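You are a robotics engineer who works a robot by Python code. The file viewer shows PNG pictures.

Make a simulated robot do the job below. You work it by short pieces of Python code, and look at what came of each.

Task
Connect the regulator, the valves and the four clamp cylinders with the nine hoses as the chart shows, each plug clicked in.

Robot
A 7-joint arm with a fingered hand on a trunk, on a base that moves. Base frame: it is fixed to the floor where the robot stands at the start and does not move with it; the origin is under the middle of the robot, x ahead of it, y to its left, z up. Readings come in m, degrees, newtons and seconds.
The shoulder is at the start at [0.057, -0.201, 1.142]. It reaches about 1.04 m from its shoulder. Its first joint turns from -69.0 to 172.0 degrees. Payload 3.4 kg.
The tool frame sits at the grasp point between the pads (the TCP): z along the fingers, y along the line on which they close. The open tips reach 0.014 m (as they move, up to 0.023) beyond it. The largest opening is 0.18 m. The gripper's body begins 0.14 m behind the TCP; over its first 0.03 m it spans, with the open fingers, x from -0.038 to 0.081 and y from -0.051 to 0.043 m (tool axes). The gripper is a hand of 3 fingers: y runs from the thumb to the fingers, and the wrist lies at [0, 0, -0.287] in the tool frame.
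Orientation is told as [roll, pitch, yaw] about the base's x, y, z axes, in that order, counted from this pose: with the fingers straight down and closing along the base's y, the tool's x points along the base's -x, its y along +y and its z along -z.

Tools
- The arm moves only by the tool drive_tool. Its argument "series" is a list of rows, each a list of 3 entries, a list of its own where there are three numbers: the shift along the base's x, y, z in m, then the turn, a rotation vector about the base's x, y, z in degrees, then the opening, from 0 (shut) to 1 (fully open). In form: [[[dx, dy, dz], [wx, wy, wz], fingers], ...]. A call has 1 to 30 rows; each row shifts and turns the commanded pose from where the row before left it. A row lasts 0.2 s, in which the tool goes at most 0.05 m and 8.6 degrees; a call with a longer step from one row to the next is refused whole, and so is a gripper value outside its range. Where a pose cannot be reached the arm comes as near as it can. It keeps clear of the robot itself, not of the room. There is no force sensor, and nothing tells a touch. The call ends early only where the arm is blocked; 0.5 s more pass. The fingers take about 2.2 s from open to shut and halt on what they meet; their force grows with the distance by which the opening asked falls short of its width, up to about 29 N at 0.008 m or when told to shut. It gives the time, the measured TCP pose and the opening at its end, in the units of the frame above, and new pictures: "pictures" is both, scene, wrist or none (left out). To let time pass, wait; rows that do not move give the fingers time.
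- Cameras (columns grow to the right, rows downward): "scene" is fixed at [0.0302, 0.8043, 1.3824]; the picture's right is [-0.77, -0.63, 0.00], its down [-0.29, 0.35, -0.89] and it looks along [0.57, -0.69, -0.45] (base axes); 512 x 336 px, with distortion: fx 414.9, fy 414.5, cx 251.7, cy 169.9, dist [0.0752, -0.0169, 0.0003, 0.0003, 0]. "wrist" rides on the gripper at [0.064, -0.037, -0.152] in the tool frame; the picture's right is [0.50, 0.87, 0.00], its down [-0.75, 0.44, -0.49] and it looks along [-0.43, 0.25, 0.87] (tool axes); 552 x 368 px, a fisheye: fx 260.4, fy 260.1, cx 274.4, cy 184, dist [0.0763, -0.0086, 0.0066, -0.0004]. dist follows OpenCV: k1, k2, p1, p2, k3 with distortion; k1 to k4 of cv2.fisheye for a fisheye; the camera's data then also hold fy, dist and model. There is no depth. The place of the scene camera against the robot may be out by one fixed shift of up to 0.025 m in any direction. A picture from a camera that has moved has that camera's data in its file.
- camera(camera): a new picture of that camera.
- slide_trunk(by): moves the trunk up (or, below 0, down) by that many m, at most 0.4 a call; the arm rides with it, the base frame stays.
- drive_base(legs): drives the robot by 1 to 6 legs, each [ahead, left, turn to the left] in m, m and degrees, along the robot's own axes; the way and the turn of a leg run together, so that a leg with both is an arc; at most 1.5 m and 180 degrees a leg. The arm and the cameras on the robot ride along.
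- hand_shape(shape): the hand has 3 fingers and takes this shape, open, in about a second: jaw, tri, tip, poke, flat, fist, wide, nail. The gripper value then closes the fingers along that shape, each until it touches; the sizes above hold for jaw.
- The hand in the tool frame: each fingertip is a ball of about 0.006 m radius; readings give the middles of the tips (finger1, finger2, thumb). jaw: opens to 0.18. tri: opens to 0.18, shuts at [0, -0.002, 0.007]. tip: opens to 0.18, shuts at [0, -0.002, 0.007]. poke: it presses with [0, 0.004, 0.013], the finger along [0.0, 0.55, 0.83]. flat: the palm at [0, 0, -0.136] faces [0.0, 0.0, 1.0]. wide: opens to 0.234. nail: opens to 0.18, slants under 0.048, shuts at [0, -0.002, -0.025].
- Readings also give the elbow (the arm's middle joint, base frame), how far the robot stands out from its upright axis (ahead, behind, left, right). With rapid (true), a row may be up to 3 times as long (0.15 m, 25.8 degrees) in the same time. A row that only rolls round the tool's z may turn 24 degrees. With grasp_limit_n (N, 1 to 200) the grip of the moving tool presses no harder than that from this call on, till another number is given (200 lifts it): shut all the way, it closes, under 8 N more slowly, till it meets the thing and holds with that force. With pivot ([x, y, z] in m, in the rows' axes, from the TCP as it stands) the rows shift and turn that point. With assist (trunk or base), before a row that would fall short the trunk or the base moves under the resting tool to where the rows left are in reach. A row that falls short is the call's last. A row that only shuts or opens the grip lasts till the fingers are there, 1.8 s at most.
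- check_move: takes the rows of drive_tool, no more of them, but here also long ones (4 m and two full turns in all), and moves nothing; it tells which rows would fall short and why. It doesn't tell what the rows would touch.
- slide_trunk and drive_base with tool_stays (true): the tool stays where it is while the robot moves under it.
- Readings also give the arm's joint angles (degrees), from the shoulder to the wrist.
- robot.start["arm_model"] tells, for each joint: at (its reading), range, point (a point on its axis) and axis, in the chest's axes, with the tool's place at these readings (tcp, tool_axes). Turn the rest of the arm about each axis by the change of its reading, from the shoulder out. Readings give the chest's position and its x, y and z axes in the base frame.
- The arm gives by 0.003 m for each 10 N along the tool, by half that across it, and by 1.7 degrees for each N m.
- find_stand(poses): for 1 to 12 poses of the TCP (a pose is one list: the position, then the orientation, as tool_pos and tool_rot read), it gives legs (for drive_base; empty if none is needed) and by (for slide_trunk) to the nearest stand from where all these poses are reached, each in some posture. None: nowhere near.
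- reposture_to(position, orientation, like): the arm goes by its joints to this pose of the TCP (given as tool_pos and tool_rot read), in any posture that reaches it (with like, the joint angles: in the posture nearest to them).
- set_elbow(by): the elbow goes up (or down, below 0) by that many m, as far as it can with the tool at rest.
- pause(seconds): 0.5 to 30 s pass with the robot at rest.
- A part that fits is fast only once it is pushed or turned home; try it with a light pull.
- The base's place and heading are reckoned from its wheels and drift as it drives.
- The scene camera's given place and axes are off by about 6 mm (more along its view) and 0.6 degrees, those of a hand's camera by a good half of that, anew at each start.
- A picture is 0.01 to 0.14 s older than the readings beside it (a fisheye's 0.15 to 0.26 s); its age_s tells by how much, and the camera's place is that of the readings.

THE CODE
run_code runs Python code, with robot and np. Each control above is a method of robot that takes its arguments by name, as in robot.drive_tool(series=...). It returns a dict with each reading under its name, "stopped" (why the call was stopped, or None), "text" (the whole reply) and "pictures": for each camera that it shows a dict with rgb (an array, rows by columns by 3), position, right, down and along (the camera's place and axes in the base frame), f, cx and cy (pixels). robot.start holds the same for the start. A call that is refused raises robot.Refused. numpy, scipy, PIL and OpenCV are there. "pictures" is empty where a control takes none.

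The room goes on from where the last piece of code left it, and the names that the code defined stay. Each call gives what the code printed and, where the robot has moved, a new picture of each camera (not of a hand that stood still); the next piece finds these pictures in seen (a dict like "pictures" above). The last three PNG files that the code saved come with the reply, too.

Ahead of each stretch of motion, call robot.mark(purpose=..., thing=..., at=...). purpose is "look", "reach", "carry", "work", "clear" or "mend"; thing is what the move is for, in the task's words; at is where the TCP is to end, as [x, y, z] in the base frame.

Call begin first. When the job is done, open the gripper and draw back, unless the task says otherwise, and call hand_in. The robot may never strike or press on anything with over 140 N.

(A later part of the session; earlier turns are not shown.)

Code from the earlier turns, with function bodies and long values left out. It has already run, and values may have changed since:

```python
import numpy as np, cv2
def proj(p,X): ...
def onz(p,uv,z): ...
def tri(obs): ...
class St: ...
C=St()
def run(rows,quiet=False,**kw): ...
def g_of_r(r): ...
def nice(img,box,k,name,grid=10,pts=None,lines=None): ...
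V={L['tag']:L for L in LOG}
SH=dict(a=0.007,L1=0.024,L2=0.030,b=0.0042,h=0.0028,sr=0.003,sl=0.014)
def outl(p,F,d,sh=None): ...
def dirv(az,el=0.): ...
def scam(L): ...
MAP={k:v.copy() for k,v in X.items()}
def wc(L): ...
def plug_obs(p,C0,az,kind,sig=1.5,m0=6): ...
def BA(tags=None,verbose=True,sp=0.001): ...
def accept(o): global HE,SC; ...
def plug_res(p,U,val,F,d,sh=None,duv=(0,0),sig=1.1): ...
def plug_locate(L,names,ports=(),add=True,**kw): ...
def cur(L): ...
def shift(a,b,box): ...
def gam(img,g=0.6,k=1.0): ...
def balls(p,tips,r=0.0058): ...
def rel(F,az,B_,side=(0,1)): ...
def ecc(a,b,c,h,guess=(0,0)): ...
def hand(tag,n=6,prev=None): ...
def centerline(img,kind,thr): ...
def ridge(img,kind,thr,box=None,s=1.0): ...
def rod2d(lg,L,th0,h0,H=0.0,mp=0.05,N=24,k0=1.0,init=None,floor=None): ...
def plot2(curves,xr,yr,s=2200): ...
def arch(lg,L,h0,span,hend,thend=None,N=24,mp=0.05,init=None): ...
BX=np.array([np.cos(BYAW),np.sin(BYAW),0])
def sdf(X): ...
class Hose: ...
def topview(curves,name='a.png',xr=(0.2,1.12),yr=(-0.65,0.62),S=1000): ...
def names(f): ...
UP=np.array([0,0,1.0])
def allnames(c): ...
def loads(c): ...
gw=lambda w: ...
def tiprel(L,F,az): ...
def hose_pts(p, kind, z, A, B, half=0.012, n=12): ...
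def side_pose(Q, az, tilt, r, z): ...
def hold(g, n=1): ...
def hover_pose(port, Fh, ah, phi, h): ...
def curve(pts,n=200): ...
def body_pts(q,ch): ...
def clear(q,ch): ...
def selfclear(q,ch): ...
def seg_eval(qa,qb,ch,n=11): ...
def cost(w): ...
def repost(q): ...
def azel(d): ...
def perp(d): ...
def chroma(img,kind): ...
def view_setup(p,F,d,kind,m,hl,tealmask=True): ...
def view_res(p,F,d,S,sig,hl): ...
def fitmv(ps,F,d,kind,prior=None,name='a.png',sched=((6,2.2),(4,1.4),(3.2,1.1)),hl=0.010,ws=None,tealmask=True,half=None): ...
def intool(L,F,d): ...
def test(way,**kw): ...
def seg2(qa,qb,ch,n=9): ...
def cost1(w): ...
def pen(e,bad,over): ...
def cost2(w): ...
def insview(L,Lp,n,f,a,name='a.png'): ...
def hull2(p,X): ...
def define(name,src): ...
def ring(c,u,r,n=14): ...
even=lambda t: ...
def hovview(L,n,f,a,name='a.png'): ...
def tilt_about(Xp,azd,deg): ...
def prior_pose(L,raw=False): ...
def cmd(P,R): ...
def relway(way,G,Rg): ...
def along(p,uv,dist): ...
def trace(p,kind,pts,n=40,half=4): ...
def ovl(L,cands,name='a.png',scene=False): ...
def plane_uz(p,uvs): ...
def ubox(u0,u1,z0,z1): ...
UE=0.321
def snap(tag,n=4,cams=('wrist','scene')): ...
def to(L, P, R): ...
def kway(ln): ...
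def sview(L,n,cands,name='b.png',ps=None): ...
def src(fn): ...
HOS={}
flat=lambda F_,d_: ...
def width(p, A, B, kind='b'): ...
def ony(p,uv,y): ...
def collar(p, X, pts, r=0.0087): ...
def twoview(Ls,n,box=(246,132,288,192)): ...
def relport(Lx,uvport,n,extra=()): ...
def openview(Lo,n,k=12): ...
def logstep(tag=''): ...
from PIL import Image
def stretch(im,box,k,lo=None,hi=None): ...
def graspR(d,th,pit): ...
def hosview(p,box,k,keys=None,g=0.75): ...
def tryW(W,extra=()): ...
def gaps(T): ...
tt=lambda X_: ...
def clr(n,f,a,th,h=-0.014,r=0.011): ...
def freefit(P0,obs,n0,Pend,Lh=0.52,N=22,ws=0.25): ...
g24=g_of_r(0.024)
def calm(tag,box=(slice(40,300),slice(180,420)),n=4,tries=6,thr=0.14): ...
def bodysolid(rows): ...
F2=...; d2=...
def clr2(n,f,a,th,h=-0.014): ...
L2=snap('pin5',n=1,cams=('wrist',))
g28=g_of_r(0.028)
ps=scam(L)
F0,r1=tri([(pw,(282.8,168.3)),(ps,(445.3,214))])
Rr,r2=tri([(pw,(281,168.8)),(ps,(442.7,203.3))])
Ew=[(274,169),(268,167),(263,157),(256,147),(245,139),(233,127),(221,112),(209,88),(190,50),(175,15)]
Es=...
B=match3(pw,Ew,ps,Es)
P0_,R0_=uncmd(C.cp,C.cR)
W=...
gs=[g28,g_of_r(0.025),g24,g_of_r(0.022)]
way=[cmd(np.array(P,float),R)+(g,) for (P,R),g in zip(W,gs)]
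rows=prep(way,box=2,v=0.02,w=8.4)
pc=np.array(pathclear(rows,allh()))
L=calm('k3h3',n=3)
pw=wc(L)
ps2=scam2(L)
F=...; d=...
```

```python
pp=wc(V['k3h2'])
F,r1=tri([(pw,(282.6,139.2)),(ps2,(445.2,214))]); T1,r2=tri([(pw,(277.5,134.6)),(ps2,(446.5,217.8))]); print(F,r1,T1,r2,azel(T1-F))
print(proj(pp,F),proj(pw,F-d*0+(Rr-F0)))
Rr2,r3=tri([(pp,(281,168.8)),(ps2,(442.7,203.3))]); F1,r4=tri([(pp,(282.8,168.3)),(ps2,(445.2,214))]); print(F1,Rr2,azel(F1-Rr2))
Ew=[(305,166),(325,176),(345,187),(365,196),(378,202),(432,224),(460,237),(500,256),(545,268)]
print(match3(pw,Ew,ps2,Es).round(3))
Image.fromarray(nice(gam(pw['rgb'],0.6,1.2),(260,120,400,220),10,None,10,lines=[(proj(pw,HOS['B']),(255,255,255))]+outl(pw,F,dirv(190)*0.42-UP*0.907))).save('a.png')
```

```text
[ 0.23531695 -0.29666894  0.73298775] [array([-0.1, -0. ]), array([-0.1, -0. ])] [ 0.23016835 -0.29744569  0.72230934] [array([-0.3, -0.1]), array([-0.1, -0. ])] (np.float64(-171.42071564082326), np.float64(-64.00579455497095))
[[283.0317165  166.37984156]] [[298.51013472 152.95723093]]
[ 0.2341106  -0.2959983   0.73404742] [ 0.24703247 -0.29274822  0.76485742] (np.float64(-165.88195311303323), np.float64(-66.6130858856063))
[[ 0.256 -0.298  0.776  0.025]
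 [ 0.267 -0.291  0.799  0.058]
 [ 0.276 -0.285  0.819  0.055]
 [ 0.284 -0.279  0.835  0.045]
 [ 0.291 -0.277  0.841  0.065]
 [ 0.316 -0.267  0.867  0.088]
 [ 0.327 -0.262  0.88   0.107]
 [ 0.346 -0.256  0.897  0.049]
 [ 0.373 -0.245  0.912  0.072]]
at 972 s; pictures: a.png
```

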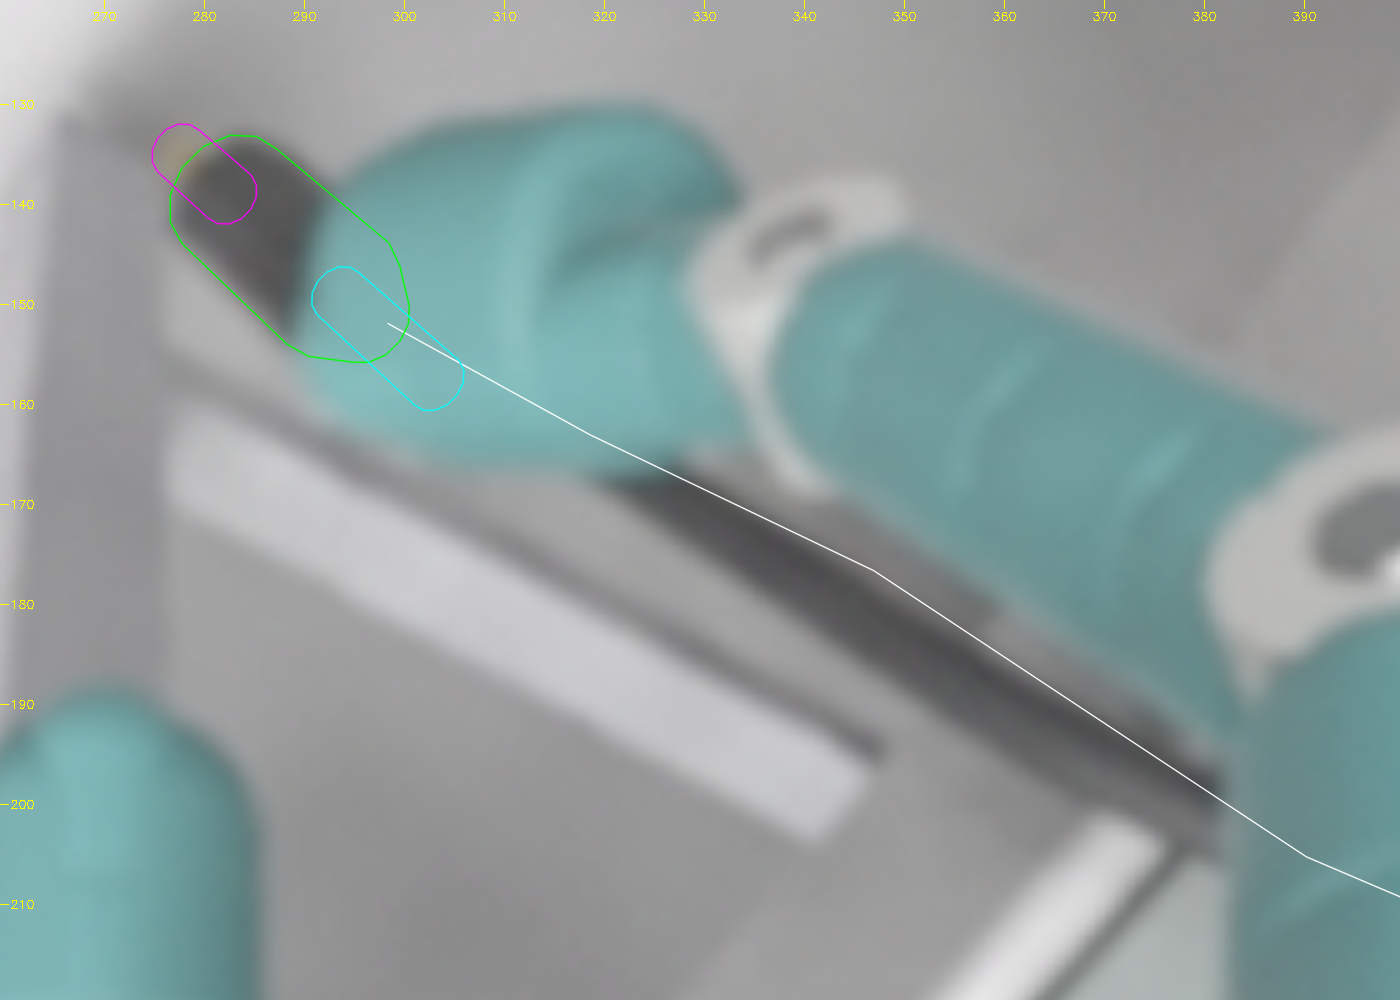

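```python
d=dirv(189)*np.cos(np.radians(65))-UP*np.sin(np.radians(65))
HOS['B']=np.vstack([F-d*0.029,[0.256,-0.293,0.778],[0.276,-0.285,0.819],[0.291,-0.277,0.841],[0.316,-0.267,0.867],[0.346,-0.256,0.897],[0.373,-0.245,0.912],[0.5,-0.2,0.95],[0.6,-0.16,0.975],MAP['3B']+UP*0.029])
Rg=graspR(d,173,24); Pg=encl_pose(F,d,Rg,0.015); print(Pg,azel(Rg[:,2]))
way=[to(L,np.array([0.233,-0.294,0.785]),Rg)+(g_of_r(0.021),),to(L,Pg,Rg)+(g_of_r(0.019),)]
rows=prep(way,box=2,v=0.018); bs=bodysolid(rows); print(bs); pc=np.array(pathclear(rows,allh()))
assert ok(rows)[0] and bs.min()>5 and pc[1:].min()>2
run(rows+hold(g_of_r(0.019),1)); L2=calm('reach',n=3); pw=wc(L2); ps2=scam2(L2)
F2,d2=fit2([pw,ps2],F,d,'k',off=[0.02,0.6],ws=[1,0.5],sched=((4,1.4),(2.8,0.95)),prior=lambda F_,d_:np.r_[(F_-F)/0.002,(d_-d)/0.04]); intool(L2,F2,d2)
```

```text
[ 0.24167571 -0.29485438  0.75302933] (np.float64(-96.75901527571177), np.float64(-82.67576233996505))
7 every row is in reach
fingertips at the last pose, as now bent (base frame): [[0.254, -0.285, 0.744], [0.249, -0.323, 0.749], [0.218, -0.299, 0.745]]
hose  [24 23 17 11  6  5  8 10]
solid [25 24 20 14  9  4  1  0]
body  [97 94 83 68 54 42 32 29]
[101  97  86  71  57  43  32  29]
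Traceback (most recent call last):
  File "code541", line 6, in <module>
    assert ok(rows)[0] and bs.min()>5 and pc[1:].min()>2
           ^^^^^^^^^^^^^^^^^^^^^^^^^^^^^^^^^^^^^^^^^^^^^
AssertionError
at 972 s; pictures: scene, wrist
```

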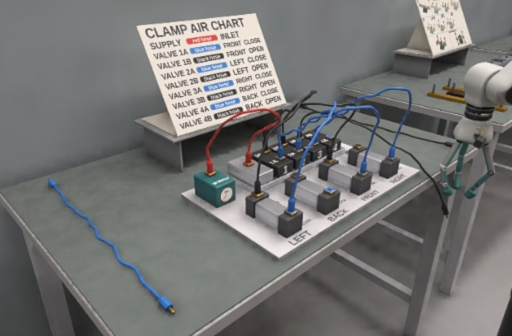

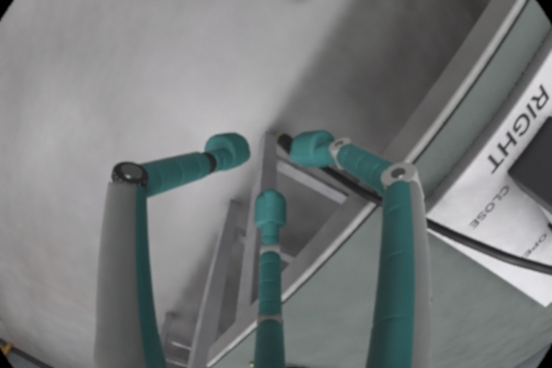

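```python
Rg=graspR(d,173,27); Pg=encl_pose(F,d,Rg,0.015)-BX*0.001; print(Pg,azel(Rg[:,2]))
way=[to(L,np.array([0.231,-0.294,0.785]),Rg)+(g_of_r(0.021),),to(L,Pg,Rg)+(g_of_r(0.019),)]
rows=prep(way,box=2,v=0.018); bs=bodysolid(rows); print(bs); pc=np.array(pathclear(rows,allh()))
assert ok(rows)[0] and bs.min()>5 and pc[1:].min()>2
run(rows+hold(g_of_r(0.019),1)); L2=calm('reach',n=3); pw=wc(L2); ps2=scam2(L2)
F2,d2=fit2([pw,ps2],F,d,'k',off=[0.02,0.6],ws=[1,0.5],sched=((4,1.4),(2.8,0.95)),prior=lambda F_,d_:np.r_[(F_-F)/0.002,(d_-d)/0.04]); intool(L2,F2,d2)
```

```text
[ 0.24034659 -0.29468268  0.75302032] (np.float64(-74.44622290664115), np.float64(-82.07669910586623))
6 every row is in reach
fingertips at the last pose, as now bent (base frame): [[0.253, -0.285, 0.745], [0.248, -0.323, 0.75], [0.217, -0.299, 0.744]]
hose  [24 22 16  9  5  7  9]
solid [25 24 21 16 11  6  5]
body  [97 94 82 67 52 40 36]
[101  97  84  68  51  38  34]
t 973.9 stopped None pos [0.2374, -0.3004, 0.753] rot [3.1, -7.2, -97.1] w 0.0255 | err mm [-4.   0.  -2.2] deg [ 0.13  0.02 -0.13]
   q [27.2, 81.9, -91.1, 114.0, 34.0, -46.1, 68.2] elbow [0.0295, -0.3878, 1.3228] tip r [18.7 19.8 18.9] z [7.4 8.6 7.5]
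calm 1 0.02
cap shift [-0.92 -0.96] rms 0.25
F [ 0.2366 -0.2982  0.7324] az,el [-168.9  -65.3] sd [0.3 0.6 0.9] [0.5 0.6] rad/off [ 0.01  0.    0.   -0.01  0.26 -0.02] cost 119
in tool: s 16.5 off [-0.1  4.2] alpha 26.5 dir -92
at 978 s; pictures: scene, wrist, a.png
```

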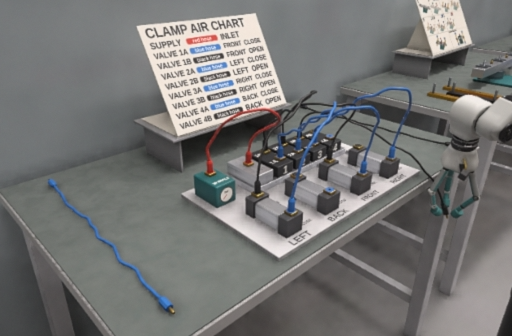

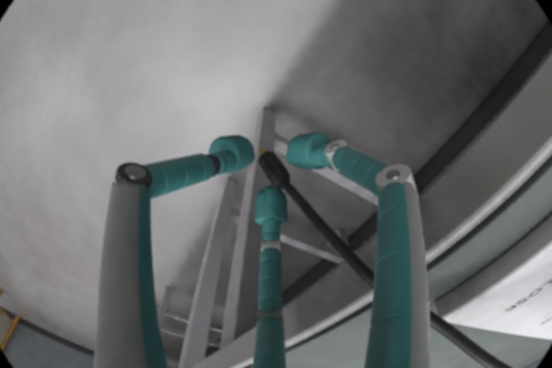

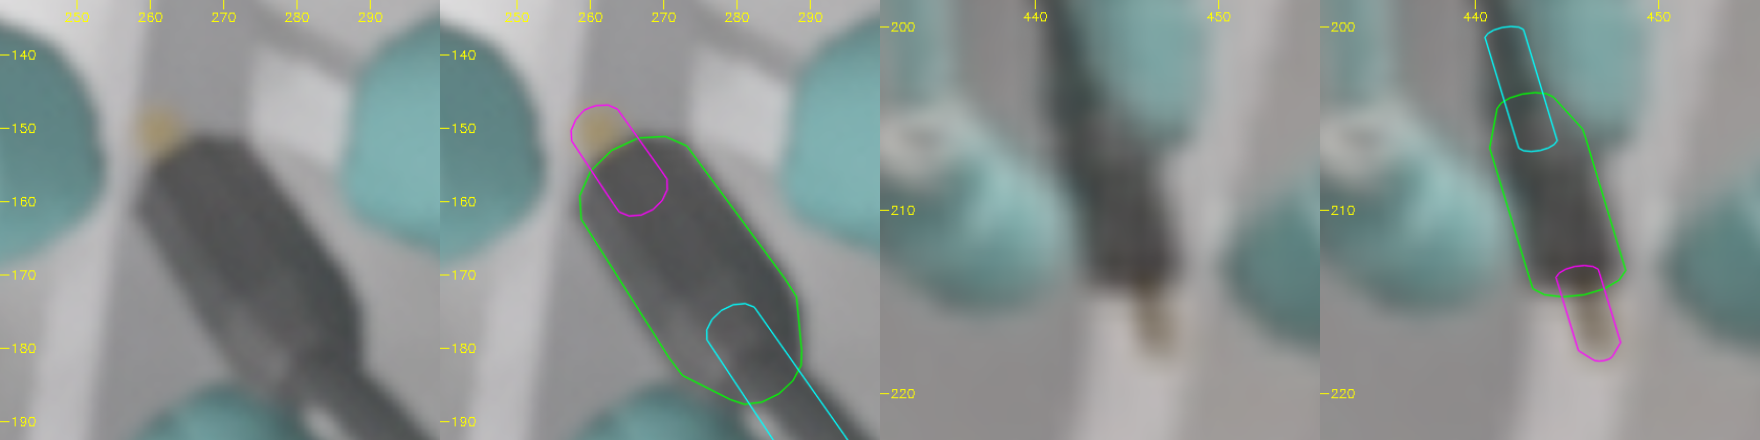

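```python
sh=BX*0.003+UP*0.0015
run([[(sh*0.3).tolist(),[0,0,0],g_of_r(0.017)],[(sh*0.7).tolist(),[0,0,0],g_of_r(0.016)]])
L3=light(pit=20); ps2=scam(L3)
Image.fromarray(nice(gam(ps2['rgb'],0.7,1.2),(430,197,460,223),20,None,5)).save('b.png')
```

```text
t 978.7 stopped None pos [0.2418, -0.3024, 0.7542] rot [3.1, -7.2, -97.1] w 0.019 | err mm [-2.6 -1.6 -2.5] deg [ 0.13  0.02 -0.13]
   q [27.5, 81.9, -90.8, 113.9, 34.6, -46.3, 67.6] elbow [0.0304, -0.3837, 1.322] tip r [13.9 15.4 15.8] z [6.9 6.9 6.5]
t 980.2 stopped None pos [0.2418, -0.3025, 0.7542] rot [3.1, -7.2, -97.1] w 0.0138 | err mm [-2.6 -1.7 -2.5] deg [ 0.13  0.02 -0.13]
   q [27.5, 81.9, -90.8, 113.9, 34.6, -46.3, 67.6] elbow [0.0286, -0.3873, 1.3211] tip r [13.4 11.7 12.2] z [7.5 6.8 7.7]
tips r [13.4 11.7 12.2] az off [ 1. -3.  2.]
at 980 s; pictures: scene, wrist, a.png, b.png
```

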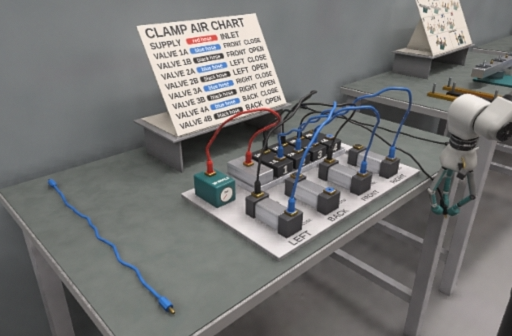

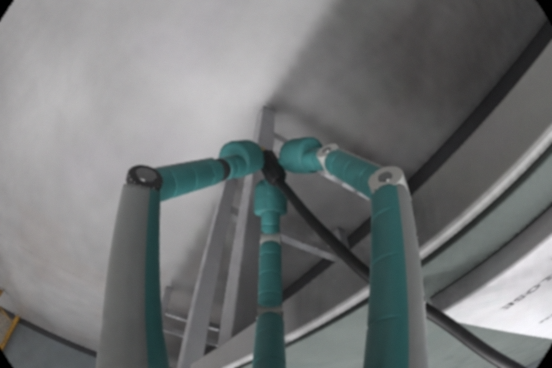

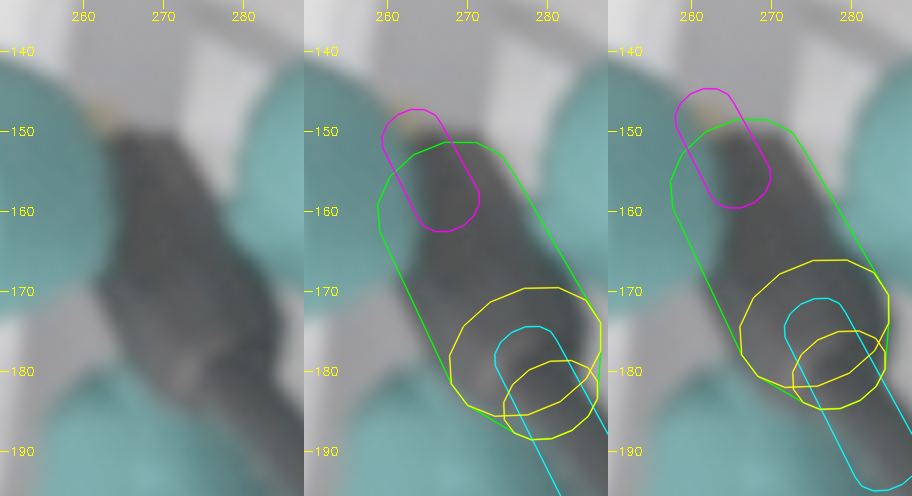

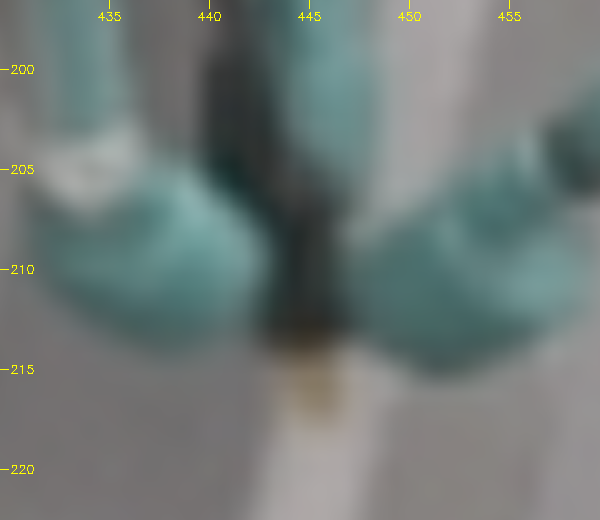

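```python
f,a=fa2(L3,14.3,17,0); HOS.pop('B',None)
for the in (200,215,230,245,260):
    W=[((0.222,-0.298,0.80),thR(176,-60,4)),((0.222,-0.305,0.89),thR(184)),((0.30,-0.325,0.985),thR(200,20,5)),((0.41,-0.305,1.015),thR((200+the)/2+5,40,11)),((0.465,-0.245,1.005),insR(a,the)),hov('RO',f,a,the)]
    print(the,clr('RO',f,a,the),clr('RO',f,a,the,h=0.028),clr2('RO',f,a,the),tryW(W,[hov('RO',f,a,the,h=-0.024)])[:110])
```

```text
200 {} {} {'H3': (-5, 3)} every row is in reach fingertips at the last pose, as now bent (base frame): [[0.477, -0.2, 0.912], [0.483, -0
215 {} {} {'H3': (4, 3)} every row is in reach fingertips at the last pose, as now bent (base frame): [[0.474, -0.2, 0.912], [0.485, -0
230 {} {} {} every row is in reach fingertips at the last pose, as now bent (base frame): [[0.471, -0.2, 0.912], [0.486, -0
245 {} {} {} every row is in reach fingertips at the last pose, as now bent (base frame): [[0.468, -0.202, 0.912], [0.487, 
260 {} {} {} every row is in reach fingertips at the last pose, as now bent (base frame): [[0.466, -0.204, 0.912], [0.487,
at 980 s; pictures: scene, wrist
```

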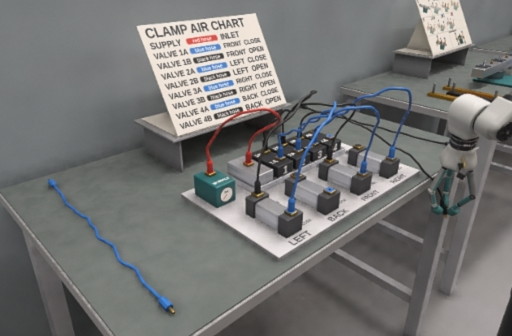

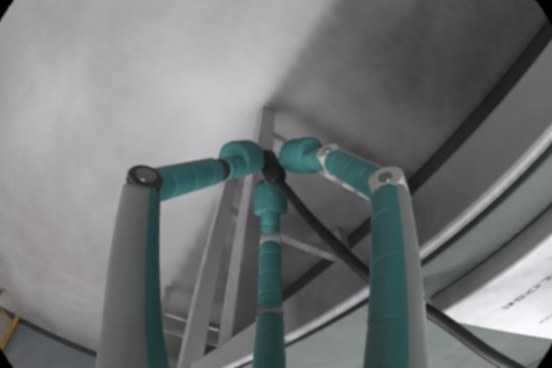

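```python
the=238
W=[((0.236,-0.297,0.80),thR(175,-65,6)),((0.245,-0.301,0.885),thR(182,-40,2)),((0.31,-0.32,0.98),thR(200,20,5)),((0.41,-0.305,1.015),thR(222,40,11)),((0.463,-0.245,1.005),insR(a,the-2)),hov('RO',f,a,the)]
way=[cmd(np.array(P,float),R)+(0,) for P,R in W]; rows=prep(way,box=3,v=0.034); bs=bodysolid(rows); print(bs)
pc=np.array(pathclear(rows,allh())); assert pc.min()>3 and bs.min()>5
robot.mark(purpose='carry',thing='black plug for RIGHT OPEN',at=cmd(*W[-1])[0].round(3).tolist())
run(hold(0,2),grasp_limit_n=13); print(spiral())
okk=carry([W],'black plug for RIGHT OPEN',box=3,v=0.034)
run(hold(0,1),grasp_limit_n=5); print(okk,spiral())
L4=still('hovRO',n=3); aloc(L4,skip=('RO',))
Image.fromarray(np.hstack([cv2.resize(gam(wc(L4)['rgb'],0.7,1.1),(828,552)),nice(gam(scam(L4)['rgb'],0.75,1.1),(260,40,440,178),4,None,20)])).save('b.png')
ovl2(L4,[fa2(L4,12,16,0),fa2(L4,15,16,0)],k=10,g=0.5,gain=1.4)
```

```text
18 every row is in reach
fingertips at the last pose, as now bent (base frame): [[0.47, -0.201, 0.964], [0.487, -0.213, 0.965], [0.469, -0.222, 0.959]]
hose  [125 125 125 123 118 110 100  90  84  78  75  73  73  72  70  69  70  71  70]
solid [  4   5  10  14  21  30  44  67  93 112 121 123 120 112 100  83  68  58  54]
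body  [ 85  86  91  98 104 104 102 102 108 113 116 119 121 120 111  94  76  64  60]
[ 33  38  53  78 108 136 157 175 194 209 220 227 231 228 219 203 187 175 171]
t 980.8 stopped None pos [0.2418, -0.3024, 0.7542] rot [3.1, -7.2, -97.1] w 0.0136 | err mm [-2.6 -1.6 -2.5] deg [ 0.13  0.02 -0.13]
   q [27.5, 81.9, -90.8, 113.9, 34.6, -46.3, 67.6] elbow [0.0286, -0.3873, 1.3211] tip r [13.4 10.4 11.4] z [6.9 5.8 6. ]
tips r [13.4 10.4 11.4] az off [-2. -0.  1.]
t 985.0 stopped None pos [0.4726, -0.2149, 0.9692] rot [17.2, -0.2, -32.0] w 0.0134 | err mm [-3.9 -1.4 -1.3] deg [ 0.06 -0.28 -0.09]
   q [45.6, 77.3, -61.7, 110.7, 83.6, -63.6, -28.2] elbow [0.082, -0.3791, 1.3334] tip r [13.4 10.4 11.4] z [6.9 5.8 6. ]
18 tips r [13.4 10.4 11.4] az off [-2. -0.  1.]
t 985.8 stopped None pos [0.473, -0.2154, 0.9694] rot [17.1, -0.1, -32.3] w 0.0137 | err mm [-3.5 -1.9 -1.1] deg [ 0.03 -0.14 -0.39]
   q [45.6, 77.3, -61.6, 110.6, 83.7, -63.7, -28.3] elbow [0.082, -0.3791, 1.3334] tip r [13.4 10.4 12.1] z [6.9 5.8 7.1]
True tips r [13.4 10.4 12.1] az off [-2. -0. -0.]
located [ 0.4751 -0.2088  0.9704] vs prior [0.5 0.3 0.9] {'BC': 0.2, 'BO': 0.3}
at 986 s; pictures: scene, wrist, b.png, a.png
```

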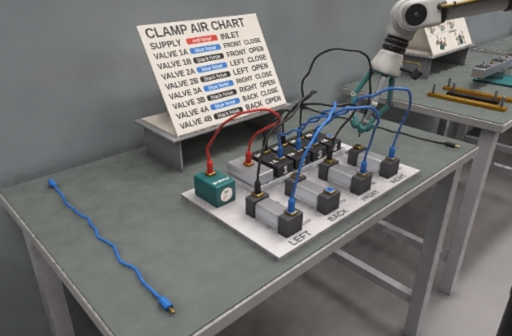

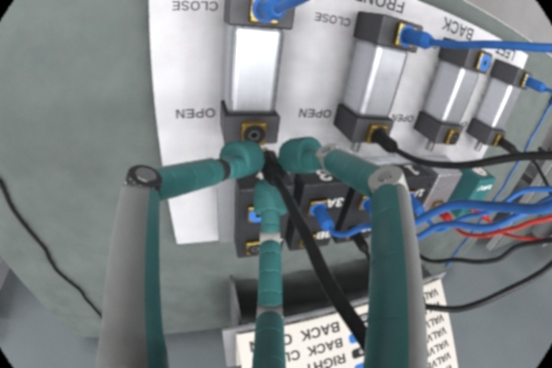

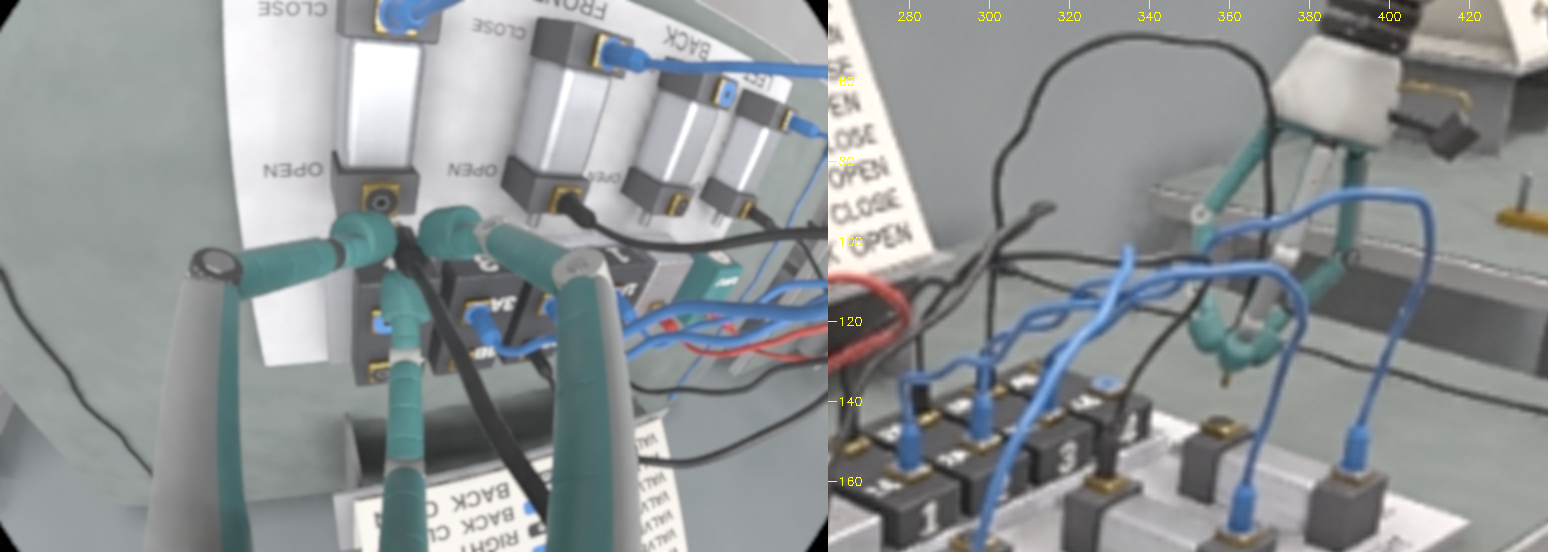

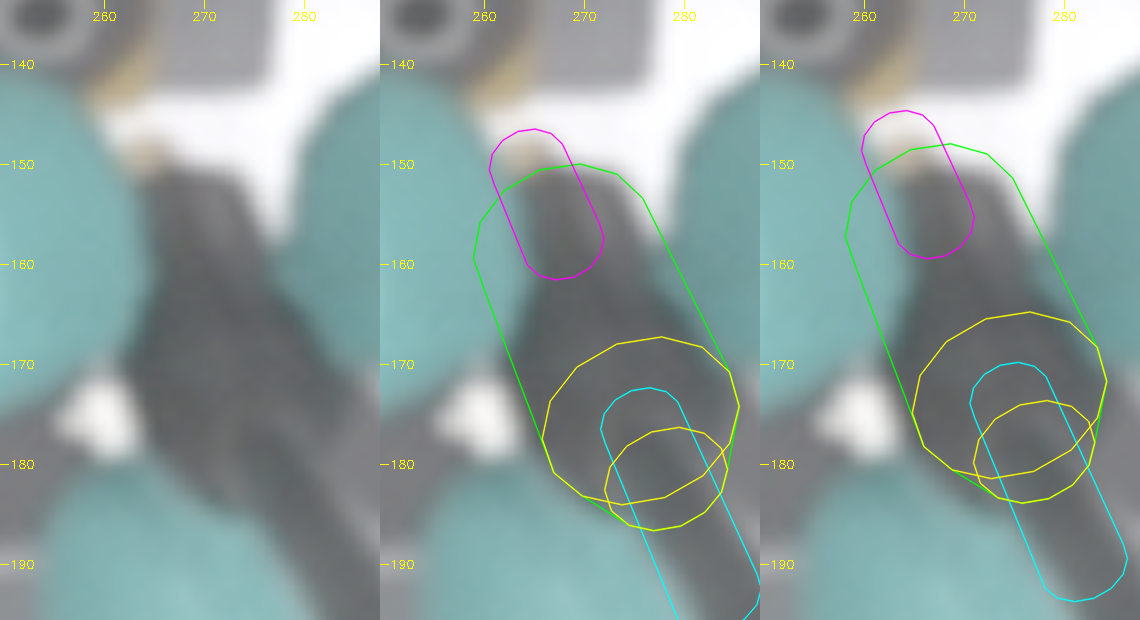

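```python
X=port_seen(L4,'RO'); print(X,(X-MAP['RO'])*1e3)
p=wc(L4); Image.fromarray(np.hstack([nice(gam(p['rgb'],0.5,1.4),(252,136,292,198),14,None,5),nice(gam(p['rgb'],0.9,3.8),(252,136,292,198),14,None,5)])).save('a.png')
sview(L4,'RO',[fa2(L4,13.5,15,-2)],ps=scam2(L4))
```

```text
[ 0.47783004 -0.20794794  0.90846949] [ 0.17606848 -2.62940107  0.        ]
cap shift [-1.4  1.1] rms 0.40
at 986 s; pictures: a.png, b.png
```

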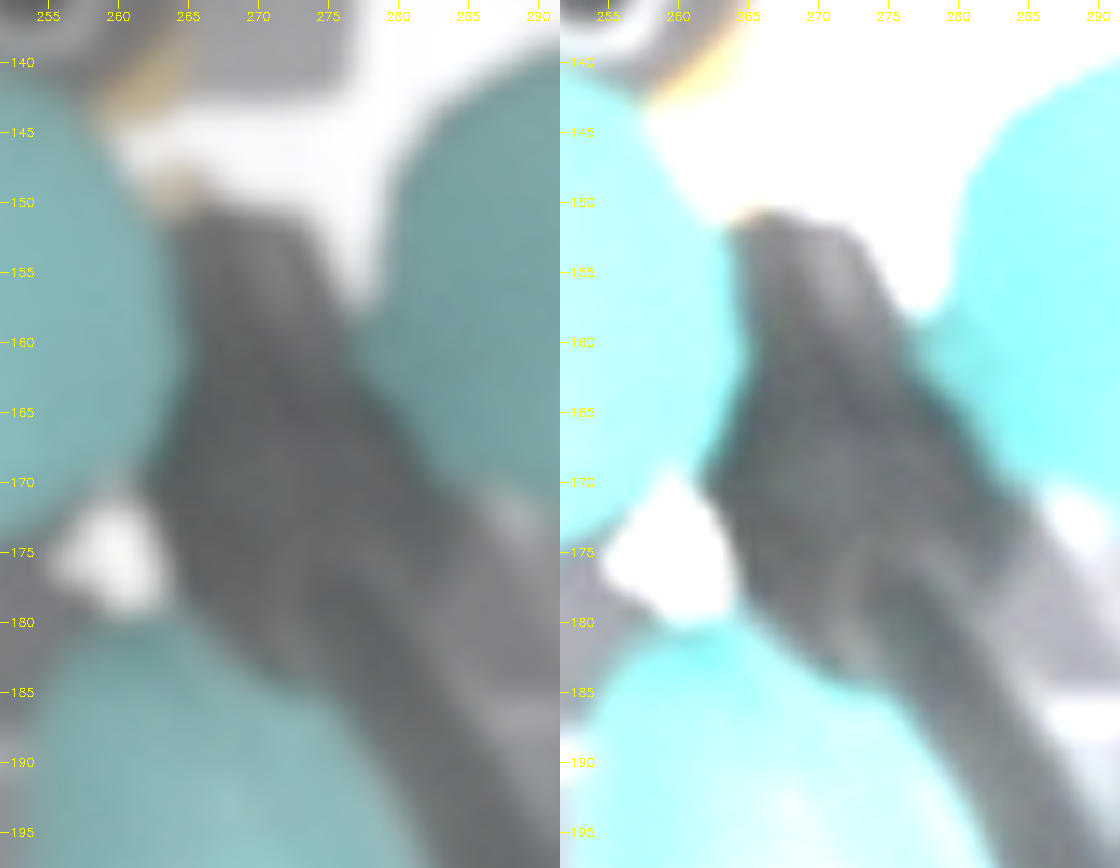

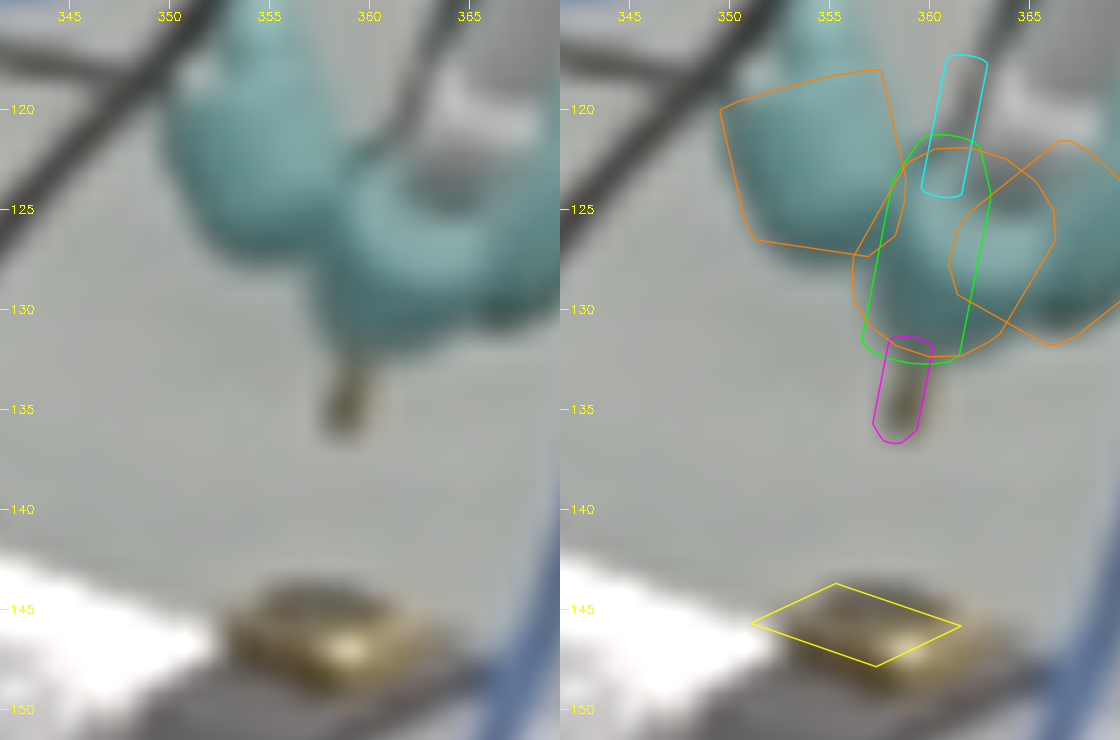

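```python
f,a=edgefit(L4,[(268,150.0),(272.7,150.8),(275.3,155),(262.3,172),(263.7,177),(268,182.7),(271,184.6),(284,172.5),(283,176.5)],end=np.array([276.0,179.8]),tip=np.array([263.9,146.9]),x0=(14,15,0))
ovl2(L4,[(f,a)],name='c.png',k=11,g=0.55,gain=1.5)
L5=above(L4,'RO',f,a,X,'black plug into RIGHT OPEN')
```

```text
s 12.9 pitch 12.6 yaw -0.4 off [-0.3 -0.3] f [ 1.3 -3.1 19.2] res [-0.5 -0.5 -0.  -0.2 -0.4 -0.1 -0.  -1.3  0.4  0.5  0.7  0.6  0.8  0.1 -0.5  0.8 -0.4  0.3]
t 987.7 stopped None pos [0.478, -0.2163, 0.9451] rot [12.6, 0.6, -32.1] w 0.012 | err mm [-1.8 -1.9 -3. ] deg [ 0.13 -0.12 -0.16]
   q [46.3, 72.9, -62.8, 107.4, 79.9, -68.4, -26.7] elbow [0.0983, -0.3697, 1.3121] tip r [13.4 11.2 12.1] z [6.9 6.1 7.1]
tips r [13.4 11.2 12.1] az off [-2.  2. -0.]
located [ 0.4795 -0.2091  0.9492] vs prior [-0.8  1.6  1.9] {'BC': 0.1, 'BO': 0.5}
above: tip rel port [1.  0.7 7.3] lean 0.3
at 988 s; pictures: scene, wrist, c.png, a.png, b.png
```

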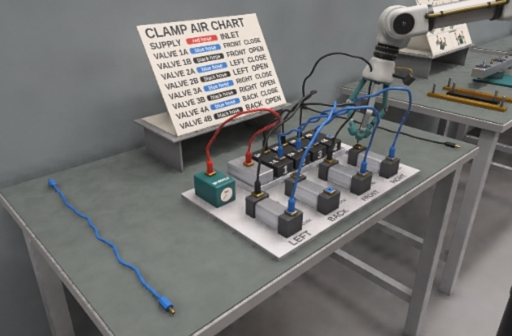

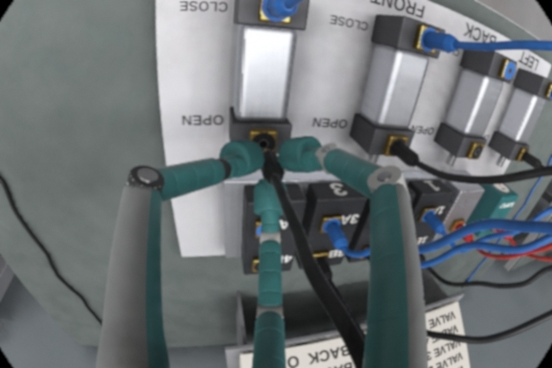

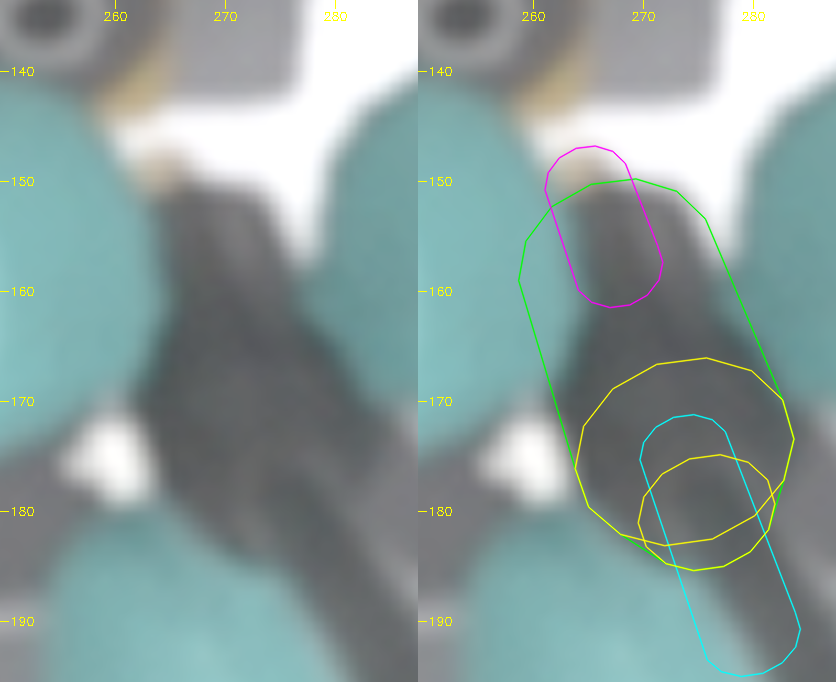

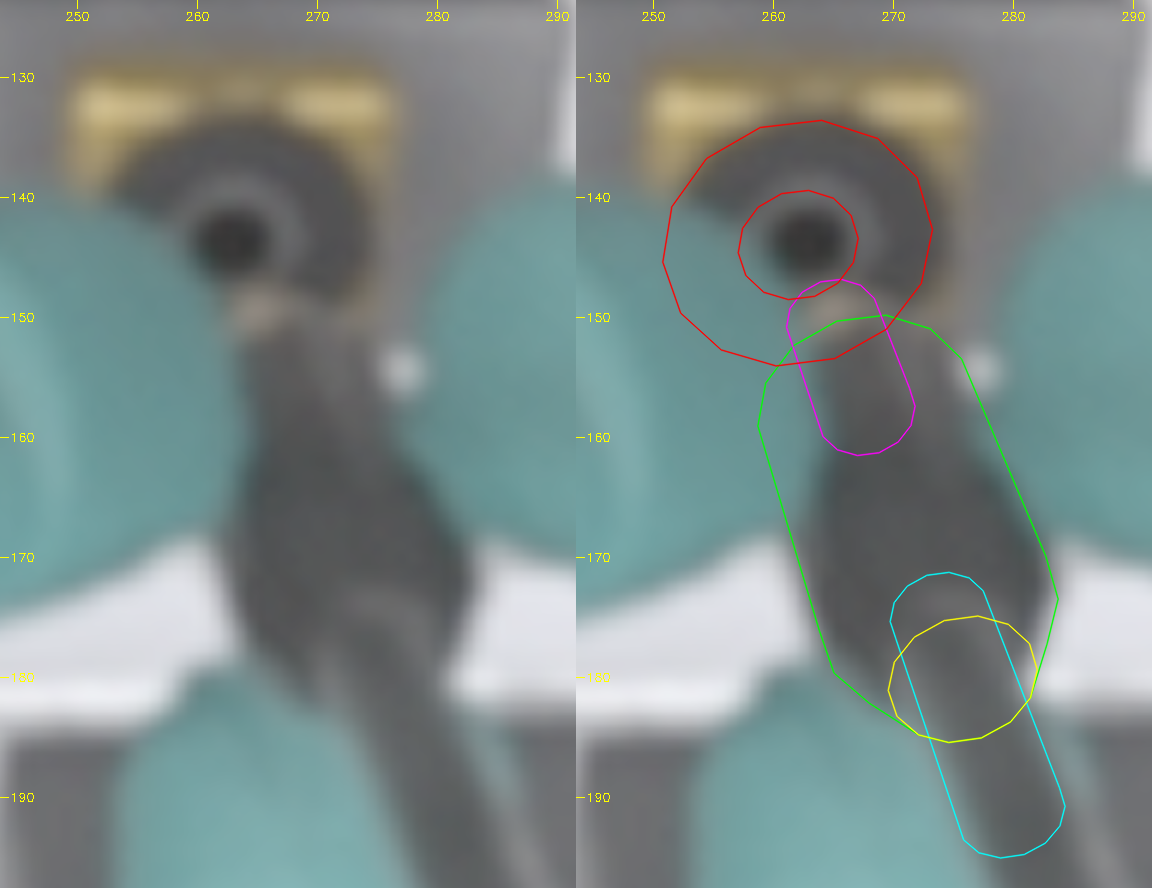

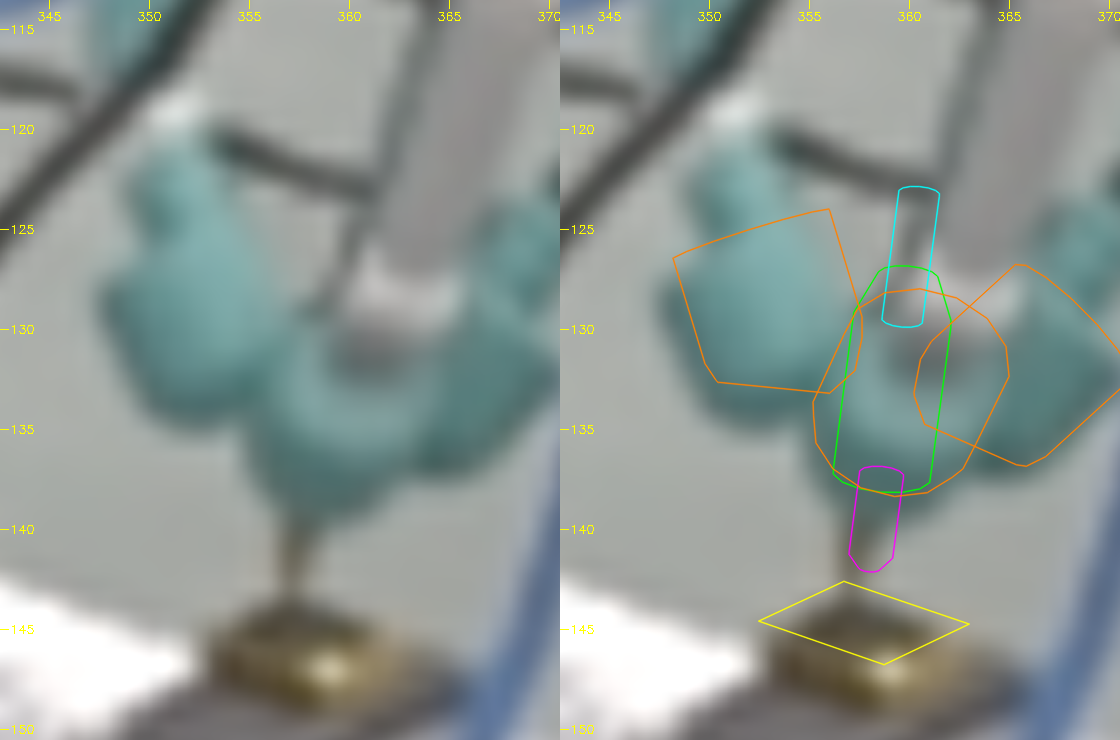

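```python
p=wc(L5); ps=scam(L5); Xn=onz(p,(262.9,143.5),MAP['RO'][2])[0]; print((Xn-INS['X'])*1e3); INS['X']=Xn
o=np.array([357.4,145.0])-proj(ps,Xn)[0]; print(o); psx=dict(ps,cx=ps['cx']+o[0],cy=ps['cy']+o[1])
f,a=edgefit(L5,[(262.2,171),(263.5,177),(267.5,181.5),(270,183),(283.2,171.5),(282.6,175.5),(275.3,155)],end=np.array([275.2,178.2]),tip=np.array([264.0,146.9]),stip=np.array([357.1,143.4]),ps=psx,x0=(14,12,0))
Pt,Rt=cur(L5); print(((Pt+Rt@(f+a*SH['sl'])-Xn)*1e3).round(1),90+azel(Rt@a)[1])
L6=land(f,a)
```

```text
[-0.30835546  0.71425644  0.        ]
[-0.6532586   0.57190555]
s 14.6 pitch 11.4 yaw -1.1 off [-0.1 -0.4] f [ 0.8 -3.  21.1] res [-0.2 -0.6 -0.1 -0.   0.2 -0.   0.7  0.7  0.7  0.6  0.5 -1.2 -0.4  1.  -0.3  0.2 -0.5 -0.4]
[2.3 0.3 5.5] 1.3641433663427165
t 989.4 stopped None pos [0.4738, -0.2149, 0.9352] rot [12.6, 0.5, -32.1] w 0.0135 | err mm [-3.7 -0.2  0.1] deg [ 0.08 -0.2  -0.16]
   q [45.3, 72.7, -63.3, 107.1, 79.1, -67.0, -26.7] elbow [0.1003, -0.3699, 1.3091] tip r [13.4  9.5 11.6] z [6.9 6.6 7.3]
tips r [13.4  9.5 11.6] az off [-2.  0. -0.] | err change [-1.9  1.7  3.1]
no ports seen
tip rel port [-1.4  0.  -7.5]
at 989 s; pictures: scene, wrist, a.png, b.png
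```

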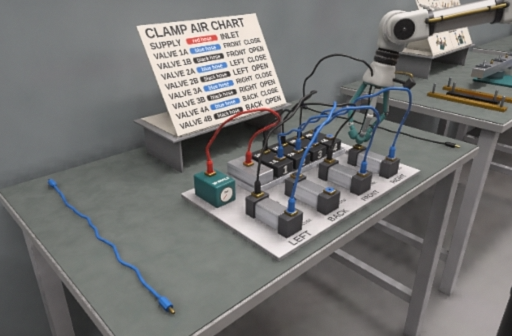

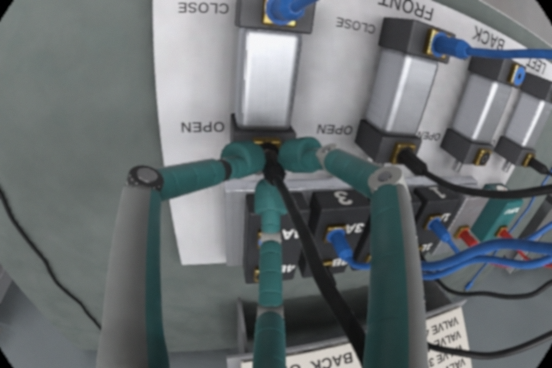

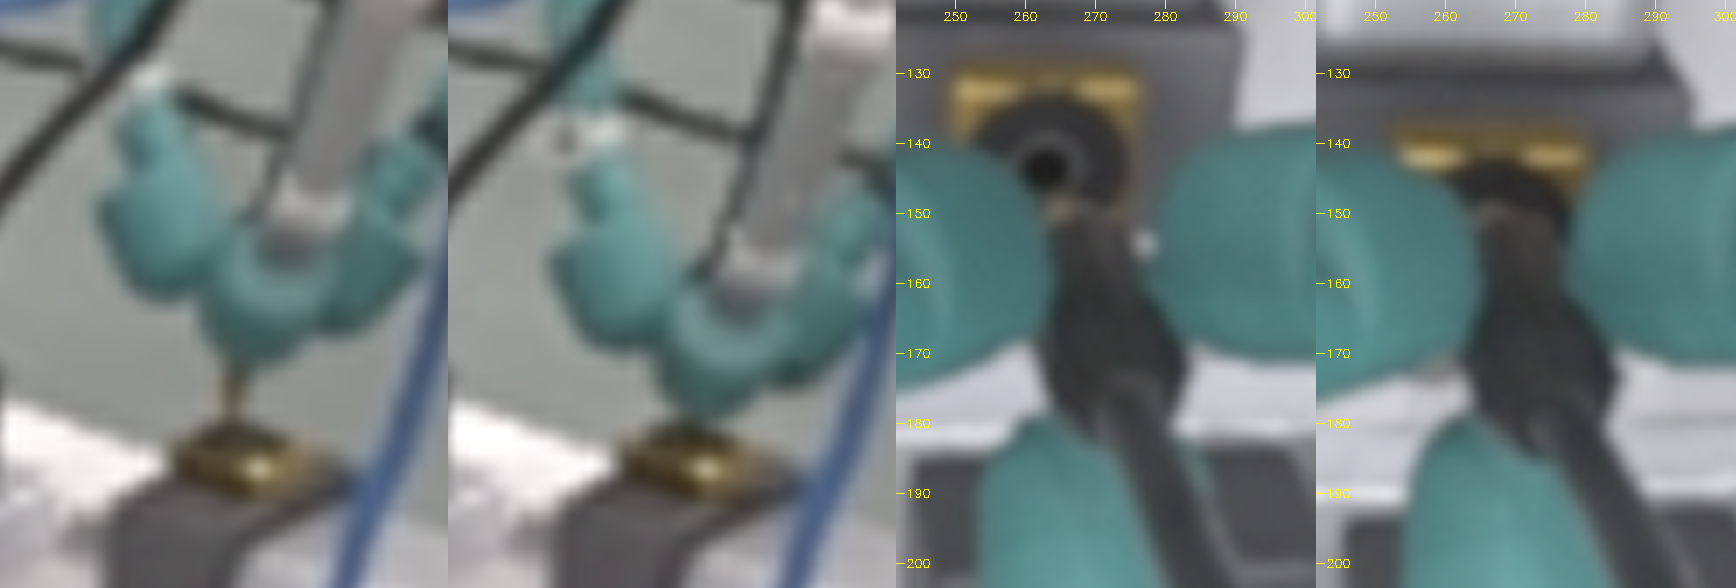

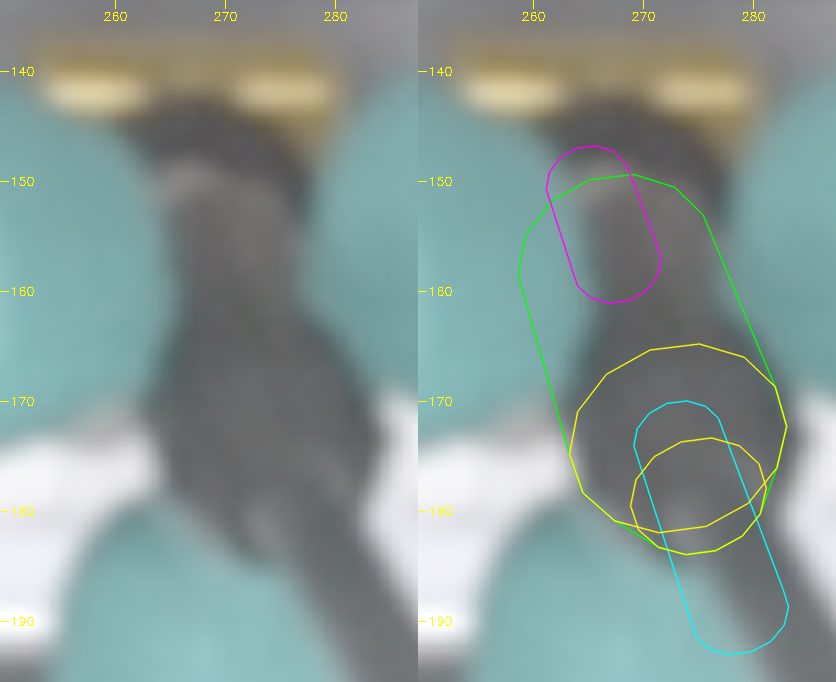

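```python
press4(extra=0.009,pull=0.0028)
```

```text
t 991.3 stopped None pos [0.4764, -0.2165, 0.9248] rot [12.7, 0.4, -32.2] w 0.0148 | err mm [-1.1 -1.8  5.2] deg [ 0.11 -0.34 -0.26]
   q [44.4, 72.0, -63.6, 106.0, 78.3, -65.9, -27.0] elbow [0.1023, -0.3674, 1.3056] tip r [11.5  9.5  9.3] z [7.3 5.  4.4]
t 992.5 stopped None pos [0.4744, -0.2172, 0.9271] rot [12.5, 0.7, -32.2] w 0.014 | err mm [-3.1 -2.5 -3.5] deg [ 0.1   0.02 -0.26]
   q [44.6, 72.3, -63.4, 106.7, 78.6, -66.4, -26.7] elbow [0.0996, -0.3677, 1.3073] tip r [12.8 11.2  9.9] z [6.5 6.1 6.1]
no ports seen
no ports seen
tips r [11.5  9.5  9.3] az off [ 1. -6.  1.] | pressed by [0.7 0.1 8.1] tip [ -0.3  -1.2 -18.4]
tips r [12.8 11.2  9.9] az off [-2.  3.  2.] | pulled by [-1.3 -0.6 -0.5] hand rose 2.3 of 10.9 tip [ -1.    0.  -15.5]
no ports seen
no ports seen
at 992 s; pictures: scene, wrist, a.png, b.png
```

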